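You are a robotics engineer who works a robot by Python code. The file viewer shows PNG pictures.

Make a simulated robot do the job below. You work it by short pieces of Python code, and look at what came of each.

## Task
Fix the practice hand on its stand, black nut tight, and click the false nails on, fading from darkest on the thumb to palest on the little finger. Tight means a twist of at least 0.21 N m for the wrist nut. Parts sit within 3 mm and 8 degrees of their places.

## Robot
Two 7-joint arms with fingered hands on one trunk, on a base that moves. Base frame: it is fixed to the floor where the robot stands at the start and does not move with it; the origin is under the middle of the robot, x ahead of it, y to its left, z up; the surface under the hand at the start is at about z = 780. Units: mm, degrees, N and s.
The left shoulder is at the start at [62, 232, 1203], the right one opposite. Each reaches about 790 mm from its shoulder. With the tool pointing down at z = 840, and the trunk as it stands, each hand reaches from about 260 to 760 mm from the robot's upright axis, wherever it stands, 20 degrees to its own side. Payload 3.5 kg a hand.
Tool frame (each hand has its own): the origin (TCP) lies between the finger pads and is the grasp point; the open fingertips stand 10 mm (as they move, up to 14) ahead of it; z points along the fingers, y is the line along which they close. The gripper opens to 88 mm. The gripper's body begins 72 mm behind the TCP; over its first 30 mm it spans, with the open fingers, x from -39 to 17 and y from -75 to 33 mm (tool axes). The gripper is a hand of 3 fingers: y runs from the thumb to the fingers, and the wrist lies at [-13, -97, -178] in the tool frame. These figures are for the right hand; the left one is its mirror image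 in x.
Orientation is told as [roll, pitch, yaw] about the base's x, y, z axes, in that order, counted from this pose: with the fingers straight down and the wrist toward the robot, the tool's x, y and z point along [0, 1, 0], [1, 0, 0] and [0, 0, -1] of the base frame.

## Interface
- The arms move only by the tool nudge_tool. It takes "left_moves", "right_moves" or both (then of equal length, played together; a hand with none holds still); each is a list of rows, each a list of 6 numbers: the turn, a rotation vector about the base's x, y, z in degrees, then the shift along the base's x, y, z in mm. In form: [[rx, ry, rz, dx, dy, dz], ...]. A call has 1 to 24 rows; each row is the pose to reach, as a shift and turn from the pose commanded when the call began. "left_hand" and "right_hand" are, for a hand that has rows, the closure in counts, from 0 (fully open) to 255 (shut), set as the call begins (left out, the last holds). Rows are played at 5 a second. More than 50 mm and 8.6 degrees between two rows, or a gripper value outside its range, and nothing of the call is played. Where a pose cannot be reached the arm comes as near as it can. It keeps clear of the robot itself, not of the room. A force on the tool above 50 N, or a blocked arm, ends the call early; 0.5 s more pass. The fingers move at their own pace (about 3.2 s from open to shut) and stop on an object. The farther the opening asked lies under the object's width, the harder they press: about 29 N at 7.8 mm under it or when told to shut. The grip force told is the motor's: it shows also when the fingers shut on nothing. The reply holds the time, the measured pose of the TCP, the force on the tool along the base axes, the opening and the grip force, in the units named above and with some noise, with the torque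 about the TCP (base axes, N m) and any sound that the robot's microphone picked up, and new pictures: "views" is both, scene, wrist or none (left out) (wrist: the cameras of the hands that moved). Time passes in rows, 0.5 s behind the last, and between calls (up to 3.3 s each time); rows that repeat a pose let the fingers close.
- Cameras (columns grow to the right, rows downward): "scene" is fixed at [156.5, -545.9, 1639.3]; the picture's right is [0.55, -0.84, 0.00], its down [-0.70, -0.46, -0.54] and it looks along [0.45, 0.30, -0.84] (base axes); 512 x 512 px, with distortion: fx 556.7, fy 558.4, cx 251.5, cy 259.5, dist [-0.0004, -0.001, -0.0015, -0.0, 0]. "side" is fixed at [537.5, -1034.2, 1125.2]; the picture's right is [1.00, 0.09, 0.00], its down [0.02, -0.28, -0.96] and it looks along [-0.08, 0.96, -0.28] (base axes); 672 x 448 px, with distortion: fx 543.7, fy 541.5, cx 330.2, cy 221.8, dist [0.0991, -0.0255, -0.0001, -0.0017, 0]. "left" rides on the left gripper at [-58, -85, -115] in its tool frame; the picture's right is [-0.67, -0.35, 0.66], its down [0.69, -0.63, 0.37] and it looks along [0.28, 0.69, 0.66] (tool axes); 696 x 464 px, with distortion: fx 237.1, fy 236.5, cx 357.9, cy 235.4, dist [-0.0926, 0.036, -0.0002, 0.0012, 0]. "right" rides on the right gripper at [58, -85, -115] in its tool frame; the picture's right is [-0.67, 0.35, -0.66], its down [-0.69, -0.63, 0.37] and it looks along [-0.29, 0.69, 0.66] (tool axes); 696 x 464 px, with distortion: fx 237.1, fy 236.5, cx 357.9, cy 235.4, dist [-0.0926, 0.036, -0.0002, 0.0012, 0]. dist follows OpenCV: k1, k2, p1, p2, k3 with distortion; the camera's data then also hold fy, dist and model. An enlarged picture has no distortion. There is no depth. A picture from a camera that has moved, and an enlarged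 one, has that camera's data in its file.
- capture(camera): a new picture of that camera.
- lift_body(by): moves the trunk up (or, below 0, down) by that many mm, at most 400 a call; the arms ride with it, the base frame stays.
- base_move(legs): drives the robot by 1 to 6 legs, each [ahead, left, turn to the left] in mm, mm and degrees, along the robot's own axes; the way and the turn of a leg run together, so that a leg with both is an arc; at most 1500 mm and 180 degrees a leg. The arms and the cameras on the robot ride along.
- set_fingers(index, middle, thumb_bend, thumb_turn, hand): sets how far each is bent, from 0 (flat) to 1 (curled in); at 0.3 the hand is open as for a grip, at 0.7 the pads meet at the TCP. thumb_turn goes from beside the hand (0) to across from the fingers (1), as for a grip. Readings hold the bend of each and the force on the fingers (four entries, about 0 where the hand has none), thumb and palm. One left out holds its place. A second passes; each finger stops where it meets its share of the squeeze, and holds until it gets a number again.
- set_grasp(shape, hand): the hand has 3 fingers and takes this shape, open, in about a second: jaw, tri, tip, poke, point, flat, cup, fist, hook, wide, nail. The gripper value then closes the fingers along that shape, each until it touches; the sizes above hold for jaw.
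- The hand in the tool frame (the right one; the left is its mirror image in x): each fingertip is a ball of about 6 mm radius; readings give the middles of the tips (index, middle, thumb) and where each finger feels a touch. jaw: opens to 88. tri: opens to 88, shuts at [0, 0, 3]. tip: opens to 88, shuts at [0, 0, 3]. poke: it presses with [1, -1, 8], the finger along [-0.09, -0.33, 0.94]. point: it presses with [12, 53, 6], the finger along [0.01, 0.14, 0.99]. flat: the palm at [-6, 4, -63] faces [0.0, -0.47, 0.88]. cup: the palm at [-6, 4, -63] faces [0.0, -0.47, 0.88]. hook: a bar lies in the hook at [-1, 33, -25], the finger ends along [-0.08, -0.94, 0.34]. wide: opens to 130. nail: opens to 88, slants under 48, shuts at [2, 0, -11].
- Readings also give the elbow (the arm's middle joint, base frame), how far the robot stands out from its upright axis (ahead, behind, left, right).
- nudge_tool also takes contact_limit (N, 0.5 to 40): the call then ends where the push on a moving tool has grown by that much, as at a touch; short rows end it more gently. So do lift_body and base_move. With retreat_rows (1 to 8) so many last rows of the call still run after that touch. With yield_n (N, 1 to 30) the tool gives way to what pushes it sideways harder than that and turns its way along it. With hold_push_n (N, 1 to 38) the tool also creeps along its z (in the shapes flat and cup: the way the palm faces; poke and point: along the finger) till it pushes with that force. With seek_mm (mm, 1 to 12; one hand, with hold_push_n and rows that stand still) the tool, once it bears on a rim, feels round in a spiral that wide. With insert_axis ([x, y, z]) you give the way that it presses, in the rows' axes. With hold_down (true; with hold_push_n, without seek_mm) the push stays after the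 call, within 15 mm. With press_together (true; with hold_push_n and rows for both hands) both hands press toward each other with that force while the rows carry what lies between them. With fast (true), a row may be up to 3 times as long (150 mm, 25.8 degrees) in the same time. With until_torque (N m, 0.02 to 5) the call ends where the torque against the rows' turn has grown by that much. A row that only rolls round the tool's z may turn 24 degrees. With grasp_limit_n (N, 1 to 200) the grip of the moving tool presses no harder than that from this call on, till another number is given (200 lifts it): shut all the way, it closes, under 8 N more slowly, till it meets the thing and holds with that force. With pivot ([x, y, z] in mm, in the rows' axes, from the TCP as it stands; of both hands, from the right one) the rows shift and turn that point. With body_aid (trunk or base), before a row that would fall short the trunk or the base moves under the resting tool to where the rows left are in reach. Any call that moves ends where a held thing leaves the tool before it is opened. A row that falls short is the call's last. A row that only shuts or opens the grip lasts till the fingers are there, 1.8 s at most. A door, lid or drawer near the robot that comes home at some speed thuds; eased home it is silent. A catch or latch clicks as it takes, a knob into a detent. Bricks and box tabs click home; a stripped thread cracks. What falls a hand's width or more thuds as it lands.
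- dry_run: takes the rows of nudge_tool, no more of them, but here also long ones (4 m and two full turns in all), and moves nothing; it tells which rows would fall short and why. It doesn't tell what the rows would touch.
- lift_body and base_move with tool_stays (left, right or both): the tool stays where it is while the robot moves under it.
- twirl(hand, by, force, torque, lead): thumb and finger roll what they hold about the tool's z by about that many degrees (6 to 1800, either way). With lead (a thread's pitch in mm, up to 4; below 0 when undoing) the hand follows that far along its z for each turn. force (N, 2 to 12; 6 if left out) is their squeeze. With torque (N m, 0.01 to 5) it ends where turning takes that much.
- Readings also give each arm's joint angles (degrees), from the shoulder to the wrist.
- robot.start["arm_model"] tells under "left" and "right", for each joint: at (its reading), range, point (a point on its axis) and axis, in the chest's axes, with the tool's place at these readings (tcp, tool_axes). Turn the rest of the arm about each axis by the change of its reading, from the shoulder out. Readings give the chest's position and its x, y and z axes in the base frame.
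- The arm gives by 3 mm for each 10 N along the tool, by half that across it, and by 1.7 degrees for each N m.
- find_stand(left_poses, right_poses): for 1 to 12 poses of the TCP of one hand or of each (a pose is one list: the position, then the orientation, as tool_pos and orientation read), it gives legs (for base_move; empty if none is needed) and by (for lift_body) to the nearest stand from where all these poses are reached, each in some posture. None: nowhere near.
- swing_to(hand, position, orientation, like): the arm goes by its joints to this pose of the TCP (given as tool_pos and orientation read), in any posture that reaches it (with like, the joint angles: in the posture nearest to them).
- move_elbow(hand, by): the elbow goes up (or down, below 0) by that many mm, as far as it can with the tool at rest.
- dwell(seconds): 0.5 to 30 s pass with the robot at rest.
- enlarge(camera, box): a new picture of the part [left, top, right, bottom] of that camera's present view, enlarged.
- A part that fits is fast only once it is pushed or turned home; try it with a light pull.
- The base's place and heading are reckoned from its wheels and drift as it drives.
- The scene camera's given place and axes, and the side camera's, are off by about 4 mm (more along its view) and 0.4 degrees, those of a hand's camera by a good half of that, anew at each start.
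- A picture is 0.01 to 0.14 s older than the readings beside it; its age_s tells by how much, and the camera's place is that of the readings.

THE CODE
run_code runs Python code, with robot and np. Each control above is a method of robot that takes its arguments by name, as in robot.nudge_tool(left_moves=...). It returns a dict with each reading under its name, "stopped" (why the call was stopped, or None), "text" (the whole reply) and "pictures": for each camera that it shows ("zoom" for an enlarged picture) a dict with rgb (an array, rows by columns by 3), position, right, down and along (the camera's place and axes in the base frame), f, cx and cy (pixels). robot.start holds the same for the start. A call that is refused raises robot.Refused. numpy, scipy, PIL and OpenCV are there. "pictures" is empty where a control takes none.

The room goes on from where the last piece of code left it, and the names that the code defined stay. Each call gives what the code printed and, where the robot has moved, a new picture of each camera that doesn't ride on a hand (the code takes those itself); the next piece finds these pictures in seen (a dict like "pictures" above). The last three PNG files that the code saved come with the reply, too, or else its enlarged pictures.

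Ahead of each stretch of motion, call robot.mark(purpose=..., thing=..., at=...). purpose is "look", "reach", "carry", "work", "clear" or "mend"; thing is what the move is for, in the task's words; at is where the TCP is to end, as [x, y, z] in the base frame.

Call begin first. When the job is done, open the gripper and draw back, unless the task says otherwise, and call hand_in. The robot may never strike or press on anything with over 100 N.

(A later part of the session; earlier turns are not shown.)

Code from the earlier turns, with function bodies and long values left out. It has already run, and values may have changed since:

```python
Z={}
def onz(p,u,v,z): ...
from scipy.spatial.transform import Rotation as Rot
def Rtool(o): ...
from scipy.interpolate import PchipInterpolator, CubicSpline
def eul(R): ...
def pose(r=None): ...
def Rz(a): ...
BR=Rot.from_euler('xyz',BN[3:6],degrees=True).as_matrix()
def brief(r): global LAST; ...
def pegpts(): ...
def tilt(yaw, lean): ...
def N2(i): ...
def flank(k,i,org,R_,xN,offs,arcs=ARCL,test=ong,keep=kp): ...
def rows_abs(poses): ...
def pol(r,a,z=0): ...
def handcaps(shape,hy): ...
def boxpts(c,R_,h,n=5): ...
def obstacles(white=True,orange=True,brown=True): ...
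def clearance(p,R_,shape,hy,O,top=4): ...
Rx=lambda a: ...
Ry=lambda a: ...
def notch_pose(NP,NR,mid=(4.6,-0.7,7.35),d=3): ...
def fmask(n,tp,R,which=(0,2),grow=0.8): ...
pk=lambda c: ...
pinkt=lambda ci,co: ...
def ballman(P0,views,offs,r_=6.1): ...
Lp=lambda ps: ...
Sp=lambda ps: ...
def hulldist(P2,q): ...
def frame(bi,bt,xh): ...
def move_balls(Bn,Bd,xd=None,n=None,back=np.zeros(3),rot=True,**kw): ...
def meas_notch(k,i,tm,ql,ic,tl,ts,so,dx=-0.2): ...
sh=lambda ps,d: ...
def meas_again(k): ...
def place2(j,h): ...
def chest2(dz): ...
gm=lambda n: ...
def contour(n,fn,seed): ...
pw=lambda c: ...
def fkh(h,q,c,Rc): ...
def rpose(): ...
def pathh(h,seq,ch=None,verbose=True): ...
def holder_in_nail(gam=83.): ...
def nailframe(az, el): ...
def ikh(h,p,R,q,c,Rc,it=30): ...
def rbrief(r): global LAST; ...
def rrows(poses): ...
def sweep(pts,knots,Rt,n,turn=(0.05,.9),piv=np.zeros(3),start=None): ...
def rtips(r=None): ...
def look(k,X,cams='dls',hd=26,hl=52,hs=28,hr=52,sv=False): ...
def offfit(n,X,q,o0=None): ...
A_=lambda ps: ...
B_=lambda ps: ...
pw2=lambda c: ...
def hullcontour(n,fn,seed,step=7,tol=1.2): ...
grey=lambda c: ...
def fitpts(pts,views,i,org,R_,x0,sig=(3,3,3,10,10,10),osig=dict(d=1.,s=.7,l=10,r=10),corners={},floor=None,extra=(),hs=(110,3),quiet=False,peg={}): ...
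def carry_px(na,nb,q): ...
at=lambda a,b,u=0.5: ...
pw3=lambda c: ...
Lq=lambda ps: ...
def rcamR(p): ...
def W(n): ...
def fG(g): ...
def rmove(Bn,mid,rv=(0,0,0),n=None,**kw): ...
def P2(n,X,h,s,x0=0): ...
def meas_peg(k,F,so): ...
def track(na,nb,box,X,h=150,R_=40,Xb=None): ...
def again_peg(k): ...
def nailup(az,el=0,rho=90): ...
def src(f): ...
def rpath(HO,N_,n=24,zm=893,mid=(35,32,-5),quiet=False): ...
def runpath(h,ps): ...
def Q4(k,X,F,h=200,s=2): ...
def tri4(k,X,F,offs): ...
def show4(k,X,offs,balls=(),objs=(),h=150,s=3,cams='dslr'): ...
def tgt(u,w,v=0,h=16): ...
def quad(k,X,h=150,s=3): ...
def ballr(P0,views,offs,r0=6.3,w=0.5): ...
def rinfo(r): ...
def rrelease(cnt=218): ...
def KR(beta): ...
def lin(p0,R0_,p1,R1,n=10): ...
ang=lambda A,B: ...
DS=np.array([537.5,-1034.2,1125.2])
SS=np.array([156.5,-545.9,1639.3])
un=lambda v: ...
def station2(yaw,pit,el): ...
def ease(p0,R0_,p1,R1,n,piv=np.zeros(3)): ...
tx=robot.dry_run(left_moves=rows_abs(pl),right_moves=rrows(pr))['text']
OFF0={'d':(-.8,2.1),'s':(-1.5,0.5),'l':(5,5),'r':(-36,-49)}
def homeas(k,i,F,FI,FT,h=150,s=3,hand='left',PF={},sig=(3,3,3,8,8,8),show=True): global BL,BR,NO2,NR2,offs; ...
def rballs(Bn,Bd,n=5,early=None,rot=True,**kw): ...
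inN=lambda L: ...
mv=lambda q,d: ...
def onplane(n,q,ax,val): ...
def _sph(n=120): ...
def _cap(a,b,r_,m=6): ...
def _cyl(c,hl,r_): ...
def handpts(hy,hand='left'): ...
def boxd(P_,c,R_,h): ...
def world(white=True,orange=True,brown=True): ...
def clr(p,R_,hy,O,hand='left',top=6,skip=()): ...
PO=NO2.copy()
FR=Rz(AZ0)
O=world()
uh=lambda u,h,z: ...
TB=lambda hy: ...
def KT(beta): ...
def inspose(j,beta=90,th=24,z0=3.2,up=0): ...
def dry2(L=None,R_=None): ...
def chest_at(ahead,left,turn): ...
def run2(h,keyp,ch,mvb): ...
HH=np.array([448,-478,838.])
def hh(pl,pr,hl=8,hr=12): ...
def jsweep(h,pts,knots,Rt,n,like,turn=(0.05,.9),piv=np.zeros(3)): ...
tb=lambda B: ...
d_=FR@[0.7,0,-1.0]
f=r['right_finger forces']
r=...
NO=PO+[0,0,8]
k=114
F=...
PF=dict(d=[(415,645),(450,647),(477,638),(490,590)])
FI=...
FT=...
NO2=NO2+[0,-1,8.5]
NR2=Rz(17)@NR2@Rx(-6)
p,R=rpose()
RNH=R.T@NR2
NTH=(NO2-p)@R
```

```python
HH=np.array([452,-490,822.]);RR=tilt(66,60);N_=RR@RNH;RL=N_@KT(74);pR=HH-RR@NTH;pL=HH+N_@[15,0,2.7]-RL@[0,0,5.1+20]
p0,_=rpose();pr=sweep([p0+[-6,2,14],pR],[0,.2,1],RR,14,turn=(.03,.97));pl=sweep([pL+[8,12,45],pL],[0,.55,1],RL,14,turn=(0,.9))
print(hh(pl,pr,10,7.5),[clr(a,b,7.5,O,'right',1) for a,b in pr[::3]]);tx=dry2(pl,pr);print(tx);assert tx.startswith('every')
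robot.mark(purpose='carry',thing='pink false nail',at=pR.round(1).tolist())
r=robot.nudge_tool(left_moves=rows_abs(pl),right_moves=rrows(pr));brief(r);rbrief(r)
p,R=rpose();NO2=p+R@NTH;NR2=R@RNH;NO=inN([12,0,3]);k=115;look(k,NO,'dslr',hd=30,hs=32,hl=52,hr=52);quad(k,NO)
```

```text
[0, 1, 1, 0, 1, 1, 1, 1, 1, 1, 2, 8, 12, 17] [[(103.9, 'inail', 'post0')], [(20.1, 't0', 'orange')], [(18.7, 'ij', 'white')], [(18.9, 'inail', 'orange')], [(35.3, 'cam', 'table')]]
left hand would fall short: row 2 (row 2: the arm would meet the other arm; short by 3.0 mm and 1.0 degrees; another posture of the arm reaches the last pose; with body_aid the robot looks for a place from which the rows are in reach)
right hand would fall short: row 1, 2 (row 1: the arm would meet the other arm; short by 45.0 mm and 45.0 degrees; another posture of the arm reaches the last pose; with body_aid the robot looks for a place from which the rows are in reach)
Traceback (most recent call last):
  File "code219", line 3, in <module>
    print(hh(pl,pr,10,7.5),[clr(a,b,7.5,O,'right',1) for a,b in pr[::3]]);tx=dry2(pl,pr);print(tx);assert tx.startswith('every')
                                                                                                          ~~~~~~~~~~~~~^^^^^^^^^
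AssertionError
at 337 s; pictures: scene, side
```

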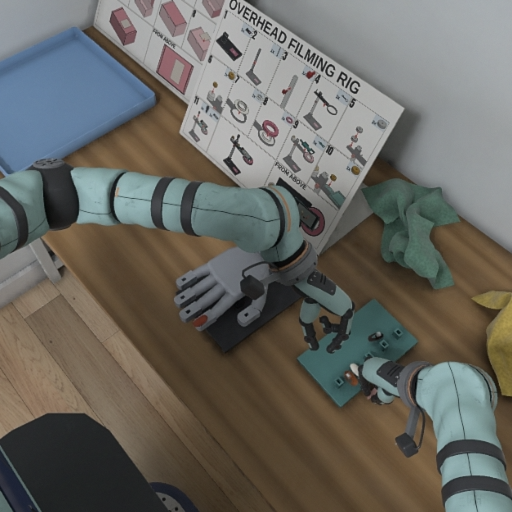

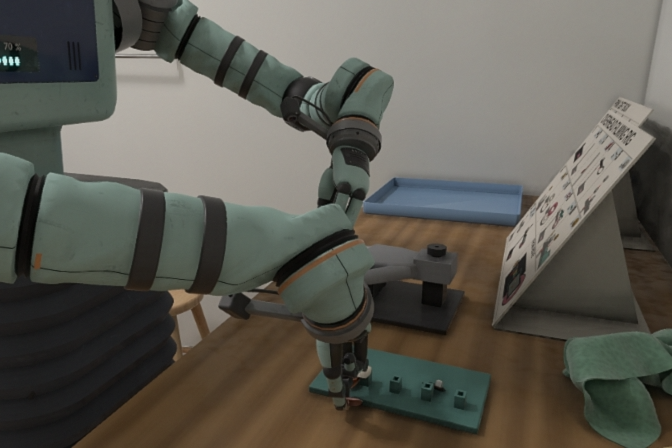

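```python
pr=sweep([p0+[-6,2,14],pR],[0,.2,1],RR,14,turn=(.03,.97),start=rpose())
d_=hh(pl,pr,10,7.5);print(d_,[clr(a,b,7.5,O,'right',1) for a,b in pr[::2]]);tx=dry2(pl,pr);print(tx);assert tx.startswith('every') and min(d_)>12
robot.mark(purpose='carry',thing='pink false nail',at=pR.round(1).tolist())
r=robot.nudge_tool(left_moves=rows_abs(pl),right_moves=rrows(pr));brief(r);rbrief(r)
p,R=rpose();NO2=p+R@NTH;NR2=R@RNH;NO=inN([14,0,3]);k=115;look(k,NO,'dslr',hd=30,hs=32,hl=52,hr=52);quad(k,NO,200,2)
```

```text
[62, 54, 45, 35, 25, 13, 1, 1, 3, 8, 11, 11, 14, 17] [[(8.4, 'i0', 'orange')], [(12.4, 'inail', 'orange')], [(15.5, 'inail', 'orange')], [(18.2, 'inail', 'orange')], [(25.1, 'inail', 'post0')], [(30.1, 'inail', 'post0')], [(36.7, 'cam', 'table')]]
every row is in reach
Traceback (most recent call last):
  File "code220", line 2, in <module>
    d_=hh(pl,pr,10,7.5);print(d_,[clr(a,b,7.5,O,'right',1) for a,b in pr[::2]]);tx=dry2(pl,pr);print(tx);assert tx.startswith('every') and min(d_)>12
                                                                                                                ^^^^^^^^^^^^^^^^^^^^^^^^^^^^^^^^^^^^^
AssertionError
at 337 s; pictures: scene, side
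```

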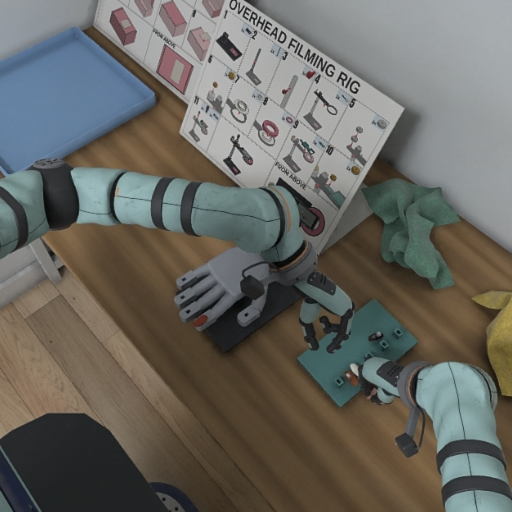

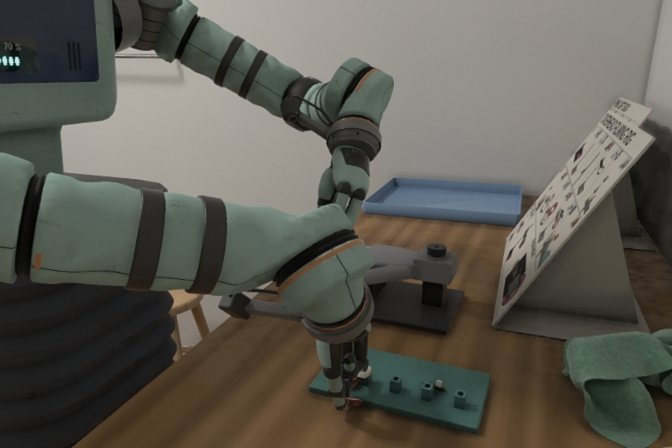

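```python
pr=sweep([p0+[-6,2,14],pR],[0,.2,1],RR,13,turn=(.0,.92),start=rpose());pr=pr+[pr[-1]]*3
pl=sweep([pose()[0]+[4,0,-8],pL+[14,14,38],pL],[0,.5,.8,1],RL,16,turn=(0,.9))
d_=hh(pl,pr,10,7.5);print(d_);tx=dry2(pl,pr);print(tx);assert tx.startswith('every') and min(d_)>12
robot.mark(purpose='carry',thing='pink false nail',at=pR.round(1).tolist())
r=robot.nudge_tool(left_moves=rows_abs(pl),right_moves=rrows(pr));brief(r);rbrief(r)
p,R=rpose();NO2=p+R@NTH;NR2=R@RNH;NO=inN([14,0,3]);k=115;look(k,NO,'dslr',hd=30,hs=32,hl=52,hr=52);quad(k,NO,200,2)
```

```text
[62, 57, 51, 47, 41, 35, 33, 36, 43, 47, 46, 40, 34, 25, 19, 17]
every row is in reach
t: 339.7 | tool_pos: [467.1, -486.3, 875.7] | orientation: [-6.9, 5.7, -81.5] | wrist_force: [-0.2, 0.7, 0.4] | ft_torque: [-0.01, 0.01, -0.02] | finger_gap: 10.4 | gripper_force: 0.1 | finger forces: [0.0, 0.1, 0.1, 0.0, 0.1, 0.0] | fingertips: [[-0.2, 11.0, 2.9], [6.8, -3.2, -38.8], [0.5, -10.2, 1.8]] | joint angles: [60.4, 23.9, -59.4, 84.6, 86.5, -72.4, 19.6] | right joints allow a turn about the tool's z of: [40.0, -100.0] | stopped in row 14 (right hand): the held thing left the tool; the commanded pose is now the measured one
t: 339.7 | tool_pos: [440.9, -486.5, 827.3] | orientation: [-59.8, -0.2, 67.0] | wrist_force: [0.5, -1.1, 0.4] | ft_torque: [0.02, 0.0, -0.01] | finger_gap: 1.3 | gripper_force: 3.1 | finger forces: [0.0, 0.0, 0.0, 0.1, 0.1, 0.1] | fingertips: [[1.0, 3.7, 3.7], [-6.3, -2.5, -44.8], [1.5, -5.7, 2.2]] | joint angles: [16.3, 31.6, -52.7, 112.1, -5.8, -42.7, -9.7] | elbow: [55.1, -712.2, 945.5] | stopped in row 14 (right hand): the held thing left the tool; the commanded pose is now the measured one
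at 340 s; pictures: scene, side, v220.png
```

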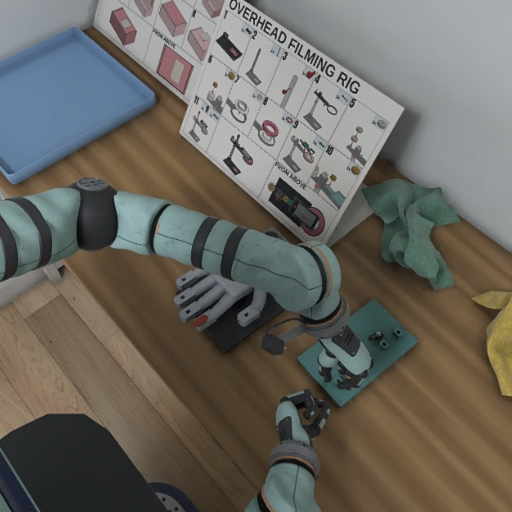

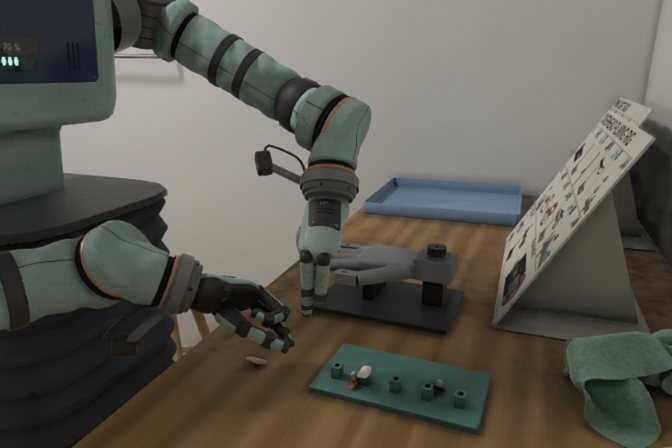

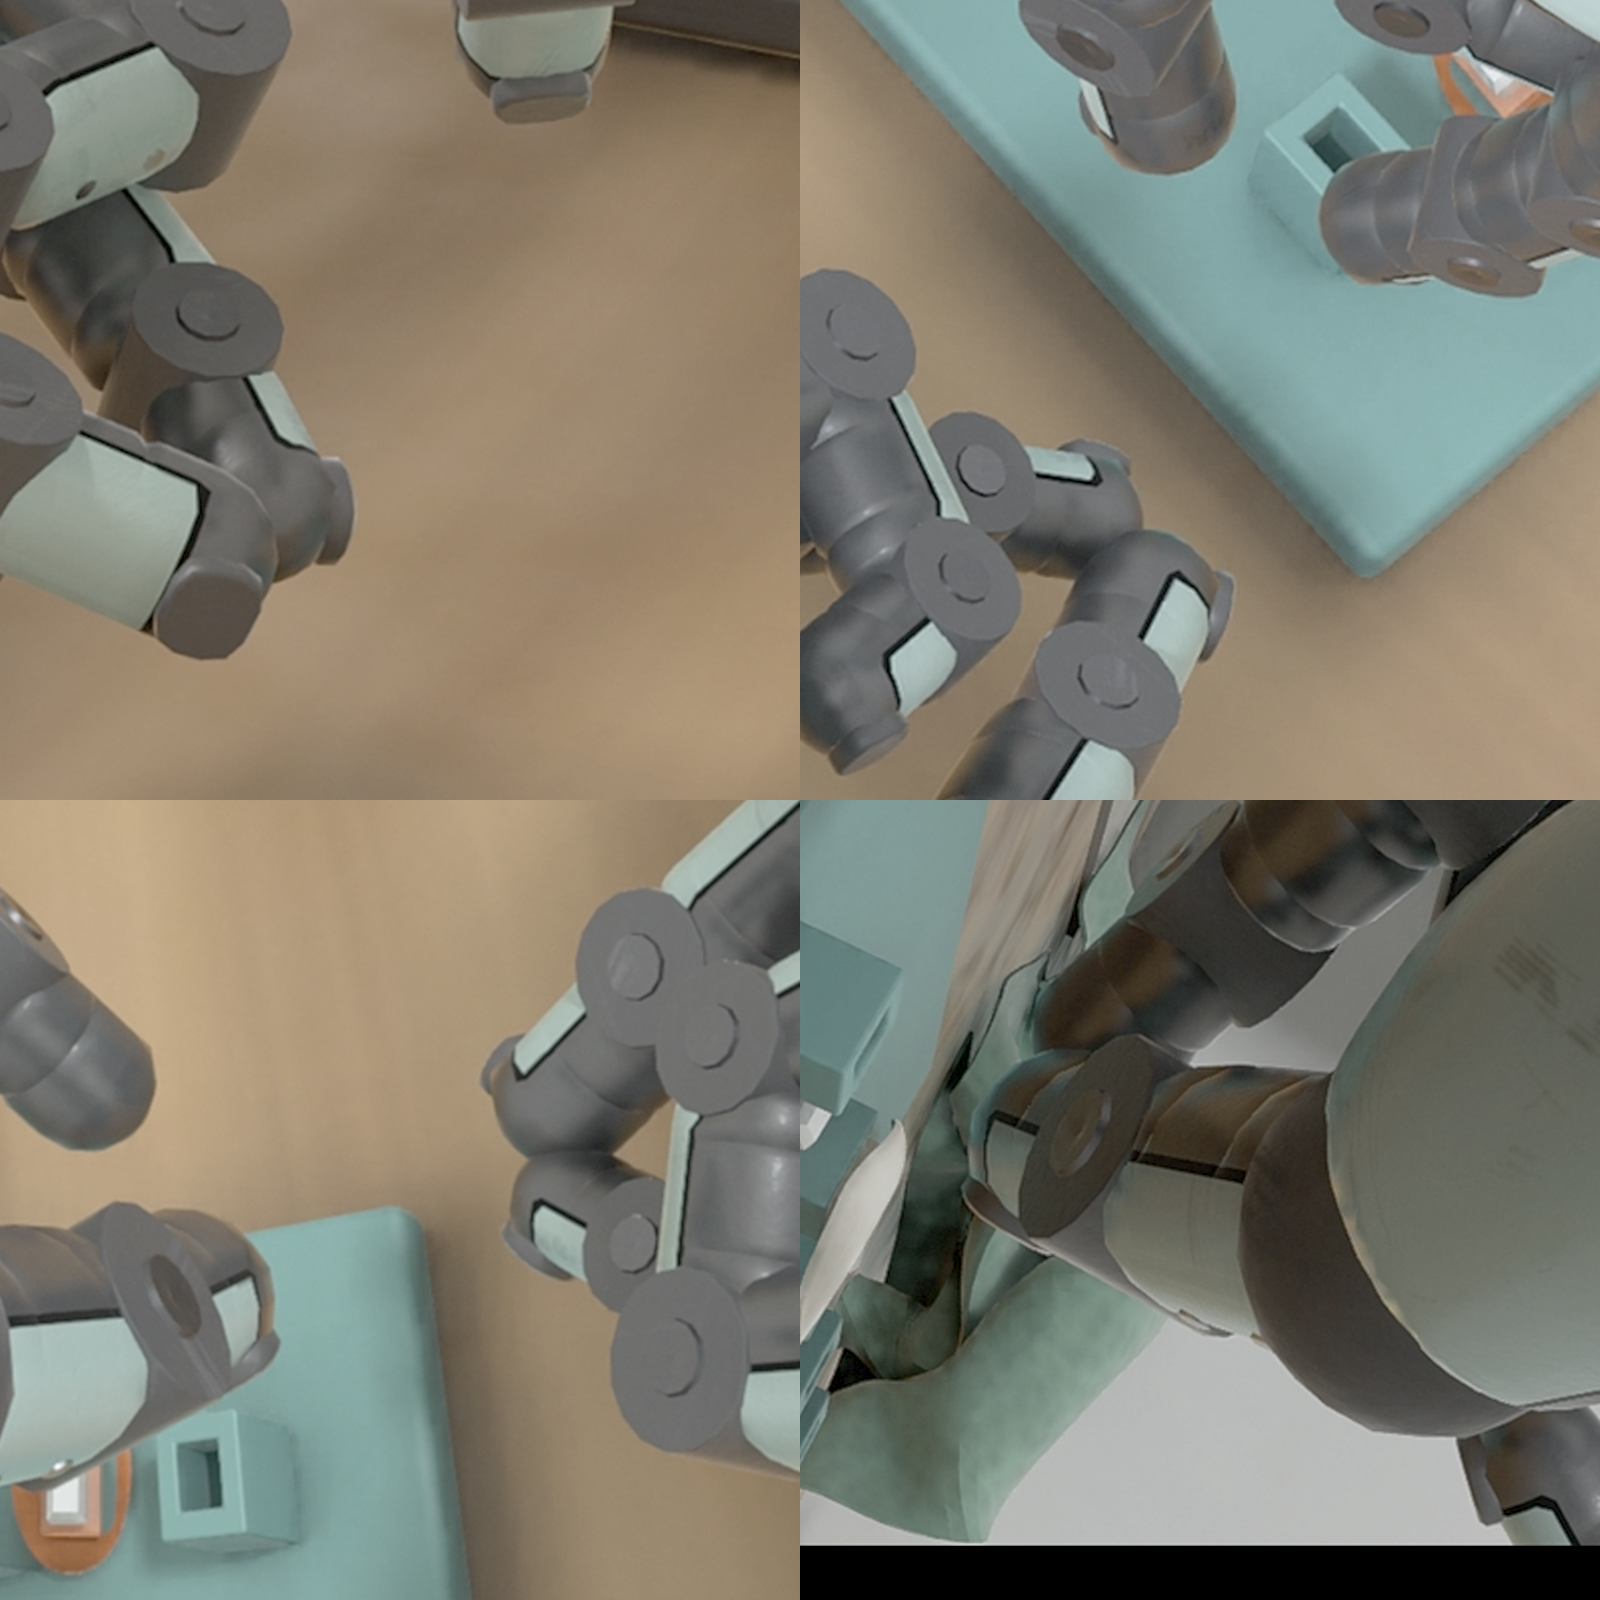

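```python
NO=onz(seen['side'],256,361,783);print(NO)
k=116;look(k,NO,'dslr',hd=30,hs=32,hl=40,hr=80);quad(k,NO)
```

```text
[ 399.29 -462.35  783.  ]
at 340 s; pictures: v221.png
```

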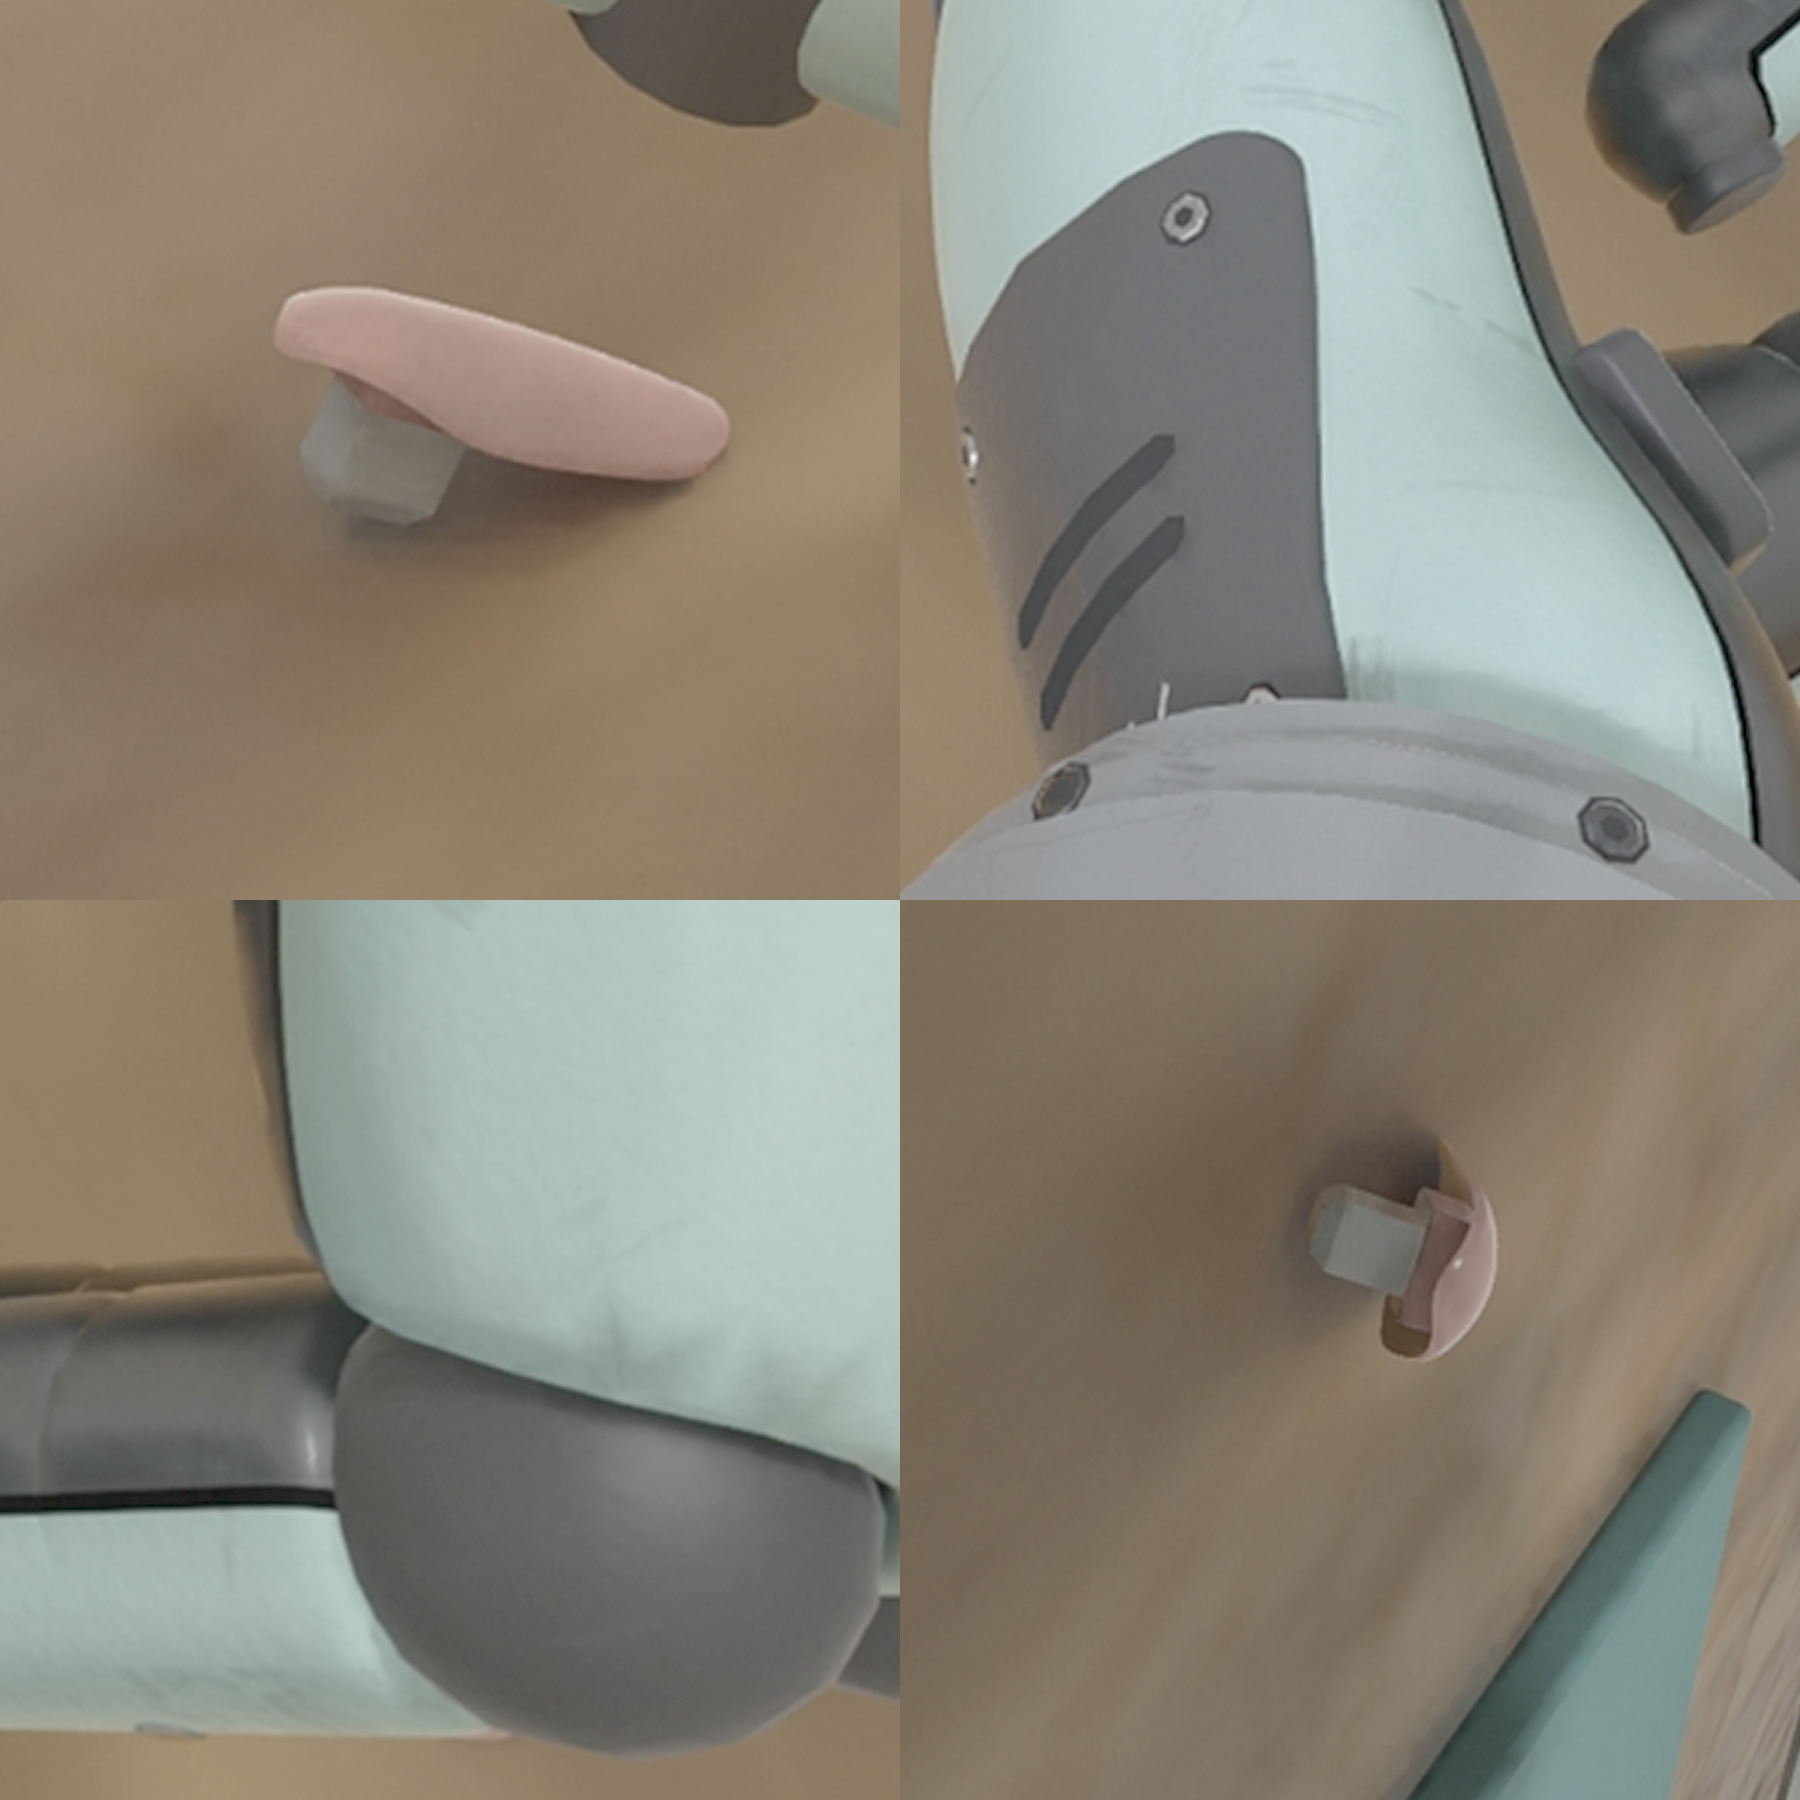

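```python
F=dict(d=[(275,340),(285,300),(310,290),(365,287),(430,298),(520,325),(620,358),(700,392),(727,415),(727,445),(705,470),(665,481),(600,478),(530,467),(288,358)],
r=[(1441,1137),(1465,1170),(1488,1210),(1498,1255),(1490,1300),(1462,1340),(1425,1362),(1392,1355),(1380,1335)])
PF=dict(d=[(301,445),(303,470),(325,502),(360,518),(405,525),(433,516),(455,470),(322,400)],r=[(1343,1184),(1318,1200),(1308,1240),(1322,1268),(1380,1290),(1400,1199)])
NO2=np.array([393,-464,784.]);NR2=Rz(25)@Ry(20)@Rx(-35);OFF0.update(d=(-1.7,1.8),r=(-15,-30))
homeas(k,3,F,None,None,PF=PF,sig=(6,6,.7,25,25,25));homeas(k,3,F,None,None,PF=PF,sig=(6,6,.7,25,25,25),show=False)
print(NO2,Rot.from_matrix(NR2).as_euler('xyz',degrees=True));A=inN(N2(3));print(A[:,2].min(),N2(3)[A[:,2].argmin()],inN(pegpts())[:,2].min())
print(sorted(Z.keys())[:400])
```

```text
nail [  2.2   -4.12   2.4   25.9    8.99 -13.29] peg tip [ 1.98 -1.38 -2.94] cost 53.2 {'d116_n': [-1.4, 0.2], 'r116_n': [7.0, -44.6]}
nail in left tool [-52.56 -22.64  98.12] [-19.17 -29.81 176.46]
nail in right tool [ 59.23   3.15 -22.25] [ 58.96  74.75 139.55]
nail [ 0.28 -0.89  0.43  3.99  4.71 23.98] peg tip [-0.34 -0.71 -5.53] cost 20.6 {'d116_n': [-1.4, 1.8], 'r116_n': [6.1, -49.5]}
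nail in left tool [-52.16 -21.93  97.49] [  29.71   18.48 -154.02]
nail in right tool [ 58.39   2.74 -21.82] [ -66.49  -64.9  -139.92]
[ 397.63 -465.    787.82] [-0.71 27.64 33.01]
781.6824538960157 [17.29  3.75  2.18] 781.3763365516003
['d100_n', 'd101_f', 'd101_n', 'd102_n', 'd103_n', 'd104_n', 'd105_n', 'd106_n', 'd107_n', 'd108_n', 'd109_n', 'd10_tips', 'd110_n', 'd111_h', 'd111_n', 'd112_n', 'd113_n', 'd114_n', 'd115_n', 'd116_n', 'd11_tips', 'd12_tips', 'd13_nut', 'd14_nut', 'd15_nut', 'd16_nut', 'd17_nut', 'd17_stand', 'd18_nut', 'd19_nut', 'd1_tips', 'd20_nut', 'd21_nut', 'd24_n', 'd25_n', 'd26_n', 'd27_n', 'd28_n', 'd29_n', 'd2_wrist', 'd30_n', 'd30_w', 'd31_n', 'd32_n', 'd33_n', 'd34_n', 'd35_n', 'd36_n', 'd37_n', 'd38_n', 'd39_n', 'd3_wrist', 'd40_n', 'd41_t', 'd42_n', 'd43_n', 'd44_n', 'd45_n', 'd46_n', 'd47_n', 'd48_n', 'd49_n', 'd4_hand', 'd50_n', 'd51_n', 'd52_n', 'd53_n', 'd54_n', 'd55_n', 'd56_n', 'd57_n', 'd58_n', 'd59_n', 'd5_hand', 'd60_n', 'd61_n', 'd62_n', 'd63_n', 'd64_n', 'd65_n', 'd66_n', 'd67_n', 'd68_n', 'd69_b', 'd69_o', 'd6_hand', 'd6_wrist', 'd70_n', 'd71_n', 'd72_n', 'd73_n', 'd74_n', 'd75_n', 'd76_n', 'd77_n', 'd78_n', 'd79_n', 'd7_wrist', 'd80_n', 'd81_n', 'd82_n', 'd83_n', 'd8_hand', 'd97_n', 'd98_n', 'd99_n', 'd9_hand', 'd9_tips', 'd_hand', 'd_nails2', 'd_nut', 'd_stand', 'd_stud', 'd_thread', 'd_tray', 'l100_n', 'l101_n', 'l102_n', 'l103_n', 'l104_n', 'l105_n', 'l106_n', 'l107_n', 'l108_n', 'l109_n', 'l10_nut', 'l110_n', 'l111_n', 'l112_n', 'l113_n', 'l114_n', 'l115_n', 'l116_n', 'l11_nut', 'l12_nut', 'l13_nut', 'l14_nut', 'l15_nut', 'l16_nut', 'l17_full', 'l17_nut', 'l18_nut', 'l19_nut', 'l1_stand', 'l1_tray', 'l21_nut', 'l22_nut', 'l23_nut', 'l24_n', 'l25_n', 'l26_n', 'l27_n', 'l28_n', 'l2_a', 'l2_b', 'l2_wrist', 'l30_n', 'l30_w', 'l31_n',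 'l32_n', 'l33_n', 'l34_n', 'l35_n', 'l36_n', 'l37_n', 'l38_n', 'l39_n', 'l3_full', 'l3_wrist', 'l40_n', 'l42_n', 'l43_n', 'l44_n', 'l45_n', 'l46_n', 'l47_n', 'l48_n', 'l49_n', 'l4_a', 'l4_b', 'l4_full', 'l50_n', 'l51_n', 'l52_n', 'l53_n', 'l54_n', 'l55_n', 'l56_n', 'l57_n', 'l59_n', 'l5_full', 'l60_n', 'l61_n', 'l62_n', 'l63_n', 'l64_n', 'l65_n', 'l66_n', 'l67_n', 'l68_n', 'l6_a', 'l6_b', 'l6_full', 'l70_n', 'l71_n', 'l72_n', 'l73_n', 'l74_n', 'l75_n', 'l76_n', 'l77_n', 'l78_n', 'l79_n', 'l80_n', 'l81_n', 'l82_n', 'l83_n', 'l84_n', 'l85_n', 'l86_n', 'l89_n', 'l90_n', 'l91_n', 'l92_n', 'l97_n', 'l98_n', 'l99_n', 'l9_full', 'l9_nailsA', 'l9_nailsB', 'l9_nut', 'l_hand', 'l_stand', 'l_stud', 'l_tray', 'left0', 'left1', 'left2', 'r100_n', 'r101_n', 'r102_n', 'r103_n', 'r104_n', 'r105_n', 'r106_n', 'r107_n', 'r108_n', 'r109_n', 'r110_n', 'r111_n', 'r112_n', 'r113_n', 'r114_n', 'r115_n', 'r116_n', 'r28_full', 'r28_n', 'r88_n', 'r88_w', 'r89_n', 'r90_n', 'r91_n', 'r92_n', 'r93_n', 'r94_n', 'r95_n', 'r96_n', 'r97_n', 'r98_n', 'r99_n', 'r_hand', 'r_stand', 'r_tray', 'right0', 's100_n', 's101_f', 's101_n', 's102_n', 's103_n', 's104_n', 's105_n', 's106_n', 's107_n', 's108_n', 's109_n', 's110_n', 's111_h', 's111_n', 's112_n', 's113_n', 's114_n', 's115_n', 's116_n', 's13_nut', 's14_nut', 's15_nut', 's16_nut', 's17_nut', 's17_stand', 's18_nut', 's19_nut', 's20_nut', 's21_nut', 's22_nut', 's23_nut', 's24_n', 's27_n', 's29_n', 's2_wrist', 's35_n', 's36_n', 's37_n', 's38_n', 's39_n', 's3_wrist', 's40_n', 's41_t', 's45_n', 's4_hand', 's54_n', 's55_n', 's58_n', 's60_n', 's65_n', 's66_n', 's67_n', 's68_n', 's69_b', 's69_o', 's6_hand', 's70_n', 's71_n', 's72_n', 's73_n', 's74_n', 's75_n', 's76_n', 's77_n', 's78_n', 's79_n', 's7_wrist', 's80_n', 's81_n', 's82_n', 's83_n', 's84_n', 's85_n', 's86_n',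 's88_n', 's88_w', 's89_n', 's8_wrist', 's90_n', 's91_n', 's92_n', 's93_n', 's94_n', 's95_n', 's96_n', 's97_n', 's98_n', 's99_n', 's_hand', 's_nails', 's_poster', 's_poster2', 's_stand', 's_stud', 's_tray']
at 340 s; pictures: v222.png
```

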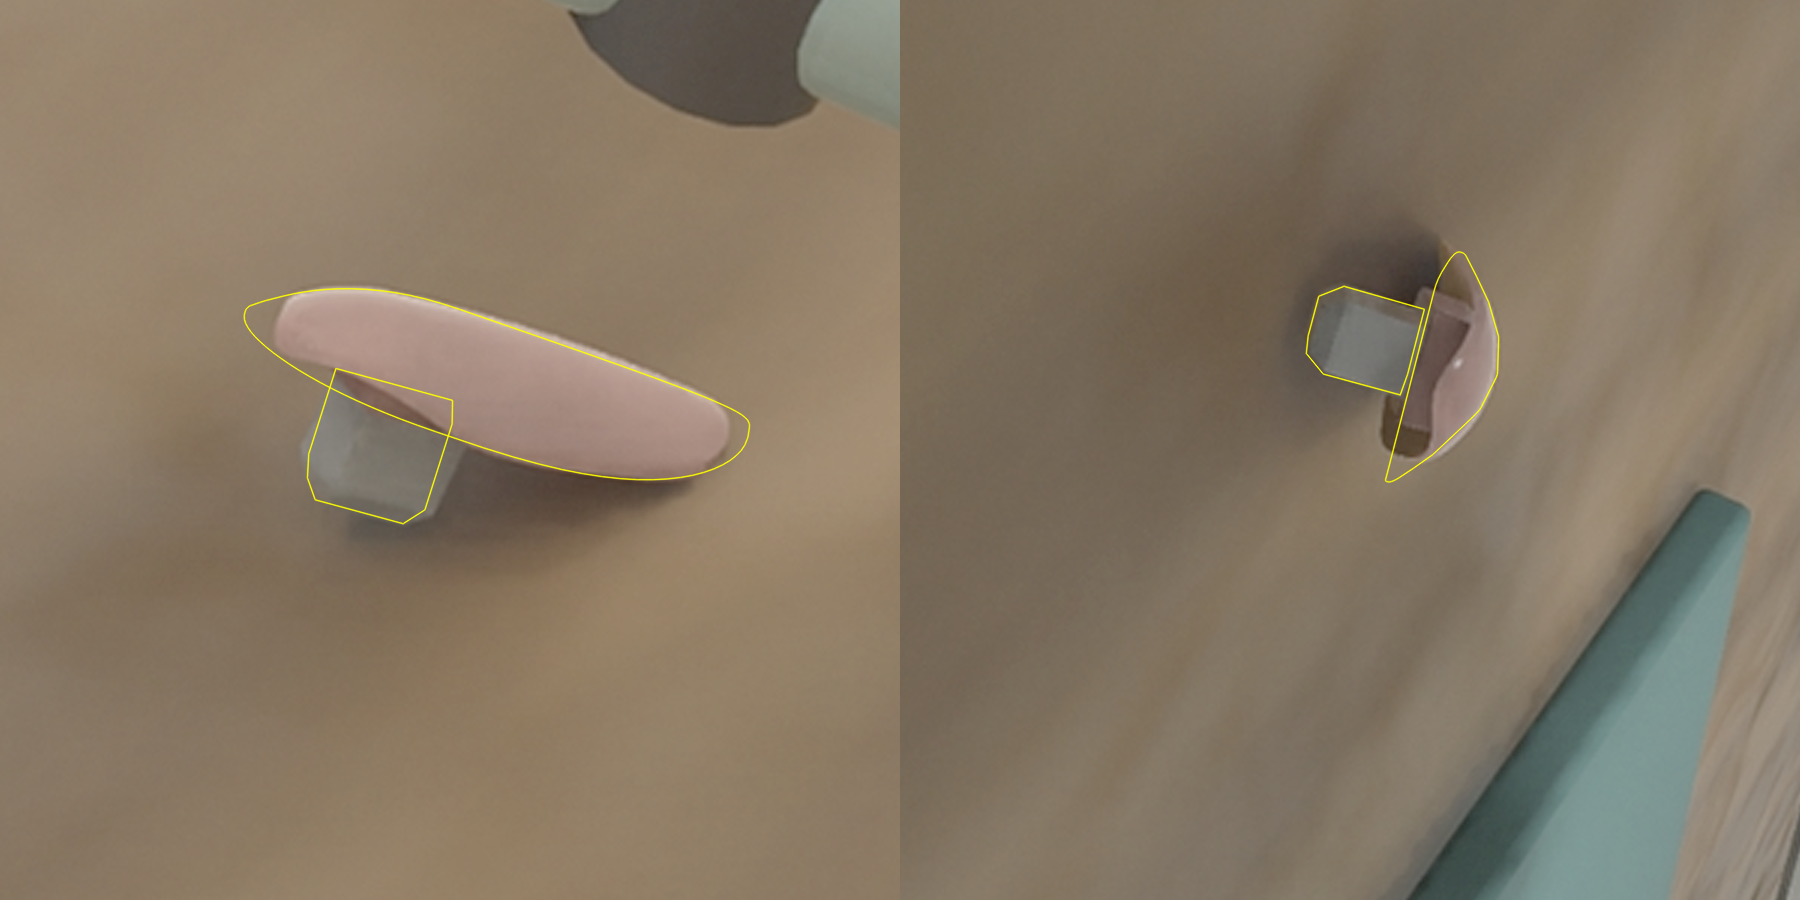

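```python
PO=np.array([397.,-461,784.5]);AZ0=40
RLp=Rtool([0,-2,AZ0+90]);pS=PO+[0,0,7+20+50];pL,RL0=pose();p0,RR0=rpose()
def turnsweep(pts,knots,Rt,n,yaw_total,turn=(0.02,.95),piv=np.zeros(3),start=None):
    # like sweep, but with a given total turn about the vertical
    p0,R0_=start or pose();rv=Rot.from_matrix(Rz(-yaw_total)@Rt@R0_.T).as_rotvec();fi=PchipInterpolator(knots,np.array([p0+R0_@piv,*pts]));ps=[]
    for t_ in np.linspace(0,1,n+1)[1:]:
        e=0.7*t_+0.3*(3*t_*t_-2*t_**3);f=np.clip((e-turn[0])/(turn[1]-turn[0]),0,1);R_=Rz(yaw_total*f)@Rot.from_rotvec(rv*f).as_matrix()@R0_;ps.append((fi(e)-R_@piv,R_))
    return ps
pl=turnsweep([pL+[-12,18,14],pS+[5,5,16],pS],[0,.3,.75,1],RLp,22,-148)
pRv=p0+[-72,-78,45];pr=sweep([p0+[-35,-35,3],pRv],[0,.5,1],RR0,12,start=rpose());pr+=[pr[-1]]*10
d_=hh(pl,pr,16,5);print(d_);tx=dry2(pl,pr);print(tx,runpath('left',pl),runpath('right',pr),[clr(a,b,16,O,'left',1) for a,b in pl[::4]]);assert tx.startswith('every') and min(d_)>12
robot.mark(purpose='mend',thing='pink false nail',at=(PO+[0,0,7]).tolist())
r=robot.nudge_tool(left_moves=rows_abs(pl),right_moves=rrows(pr),left_hand=195,right_hand=215);brief(r);rbrief(r)
r=robot.lift_body(by=-48);brief(r);rbrief(r)
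NO=PO+[0,0,9];k=117;look(k,NO,'dslr',hd=28,hs=30,hl=52,hr=40);quad(k,NO,200,2)
```

```text
[26, 30, 36, 37, 38, 41, 45, 49, 52, 51, 50, 52, 52, 54, 57, 59, 61, 62, 60, 57, 54, 53]
every row is in reach err 0 minmg 13 endmg 14 zw 1036 q [  79.   -3.  -79.   45.  150. -142.  -95.] elb [ 374. -283. 1114.] wr [ 454. -548. 1036.] err 0 minmg 14 endmg 14 zw 927 q [  6.  52. -45. 130.  -2. -39.  -9.] elb [ -21. -783. 1001.] wr [ 195. -597.  972.] [[(71.4, 'inail', 'post0')], [(85.1, 'inail', 'post0')], [(88.5, 'tnail', 'post0')], [(92.8, 'tnail', 'table')], [(84.2, 'tnail', 'table')], [(72.9, 'tnail', 'table')]]
t: 344.8 | tool_pos: [397.3, -463.5, 862.5] | orientation: [0.0, -2.1, 130.2] | wrist_force: [0.3, 0.2, -0.2] | ft_torque: [-0.02, -0.01, 0.0] | finger_gap: 21.0 | gripper_force: 0.1 | finger forces: [0.0, 0.1, 0.1, 0.0, 0.1, 0.0] | fingertips: [[-0.4, 17.3, 2.1], [6.8, -3.2, -38.8], [-0.1, -16.7, 1.7]] | joint angles: [79.0, -2.5, -78.5, 46.3, 150.2, -142.0, -93.4] | right joints allow a turn about the tool's z of: [60.0, -220.0]
t: 344.8 | tool_pos: [370.5, -565.9, 872.1] | orientation: [-59.8, -0.2, 67.0] | wrist_force: [-1.4, 0.3, 0.8] | ft_torque: [0.0, 0.01, -0.03] | finger_gap: 11.8 | gripper_force: 0.1 | finger forces: [0.0, 0.0, 0.1, 0.0, 0.0, 0.1] | fingertips: [[-0.3, 11.9, 4.0], [-5.9, -2.4, -39.1], [0.4, -13.6, 2.5]] | joint angles: [5.9, 51.9, -45.9, 130.8, -2.6, -39.9, -7.7] | elbow: [-18.6, -784.0, 1004.5]
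t: 346.0 | tool_pos: [398.4, -461.8, 814.7] | orientation: [0.0, -2.0, 130.2] | wrist_force: [-0.1, 0.5, -0.3] | ft_torque: [-0.01, 0.01, -0.03] | finger_gap: 21.0 | gripper_force: 0.1 | finger forces: [0.1, 0.0, 0.0, 0.0, 0.0, 0.0] | fingertips: [[-0.4, 17.3, 2.1], [6.8, -3.2, -38.8], [-0.1, -16.7, 1.7]] | joint angles: [81.5, 1.3, -79.4, 54.2, 151.1, -139.7, -89.8]
t: 346.0 | tool_pos: [367.8, -566.9, 826.1] | orientation: [-59.6, -0.4, 67.0] | wrist_force: [0.7, -0.9, -1.4] | ft_torque: [0.04, 0.0, -0.03] | finger_gap: 11.8 | gripper_force: 0.1 | finger forces: [0.0, 0.0, 0.1, 0.1, 0.1, 0.0] | fingertips: [[-0.3, 11.9, 4.0], [-5.9, -2.4, -39.1], [0.4, -13.6, 2.5]] | joint angles: [2.1, 49.4, -40.5, 133.6, 0.9, -39.9, -15.5] | elbow: [-28.9, -773.6, 940.6]
at 346 s; pictures: scene, side, v223.png
```

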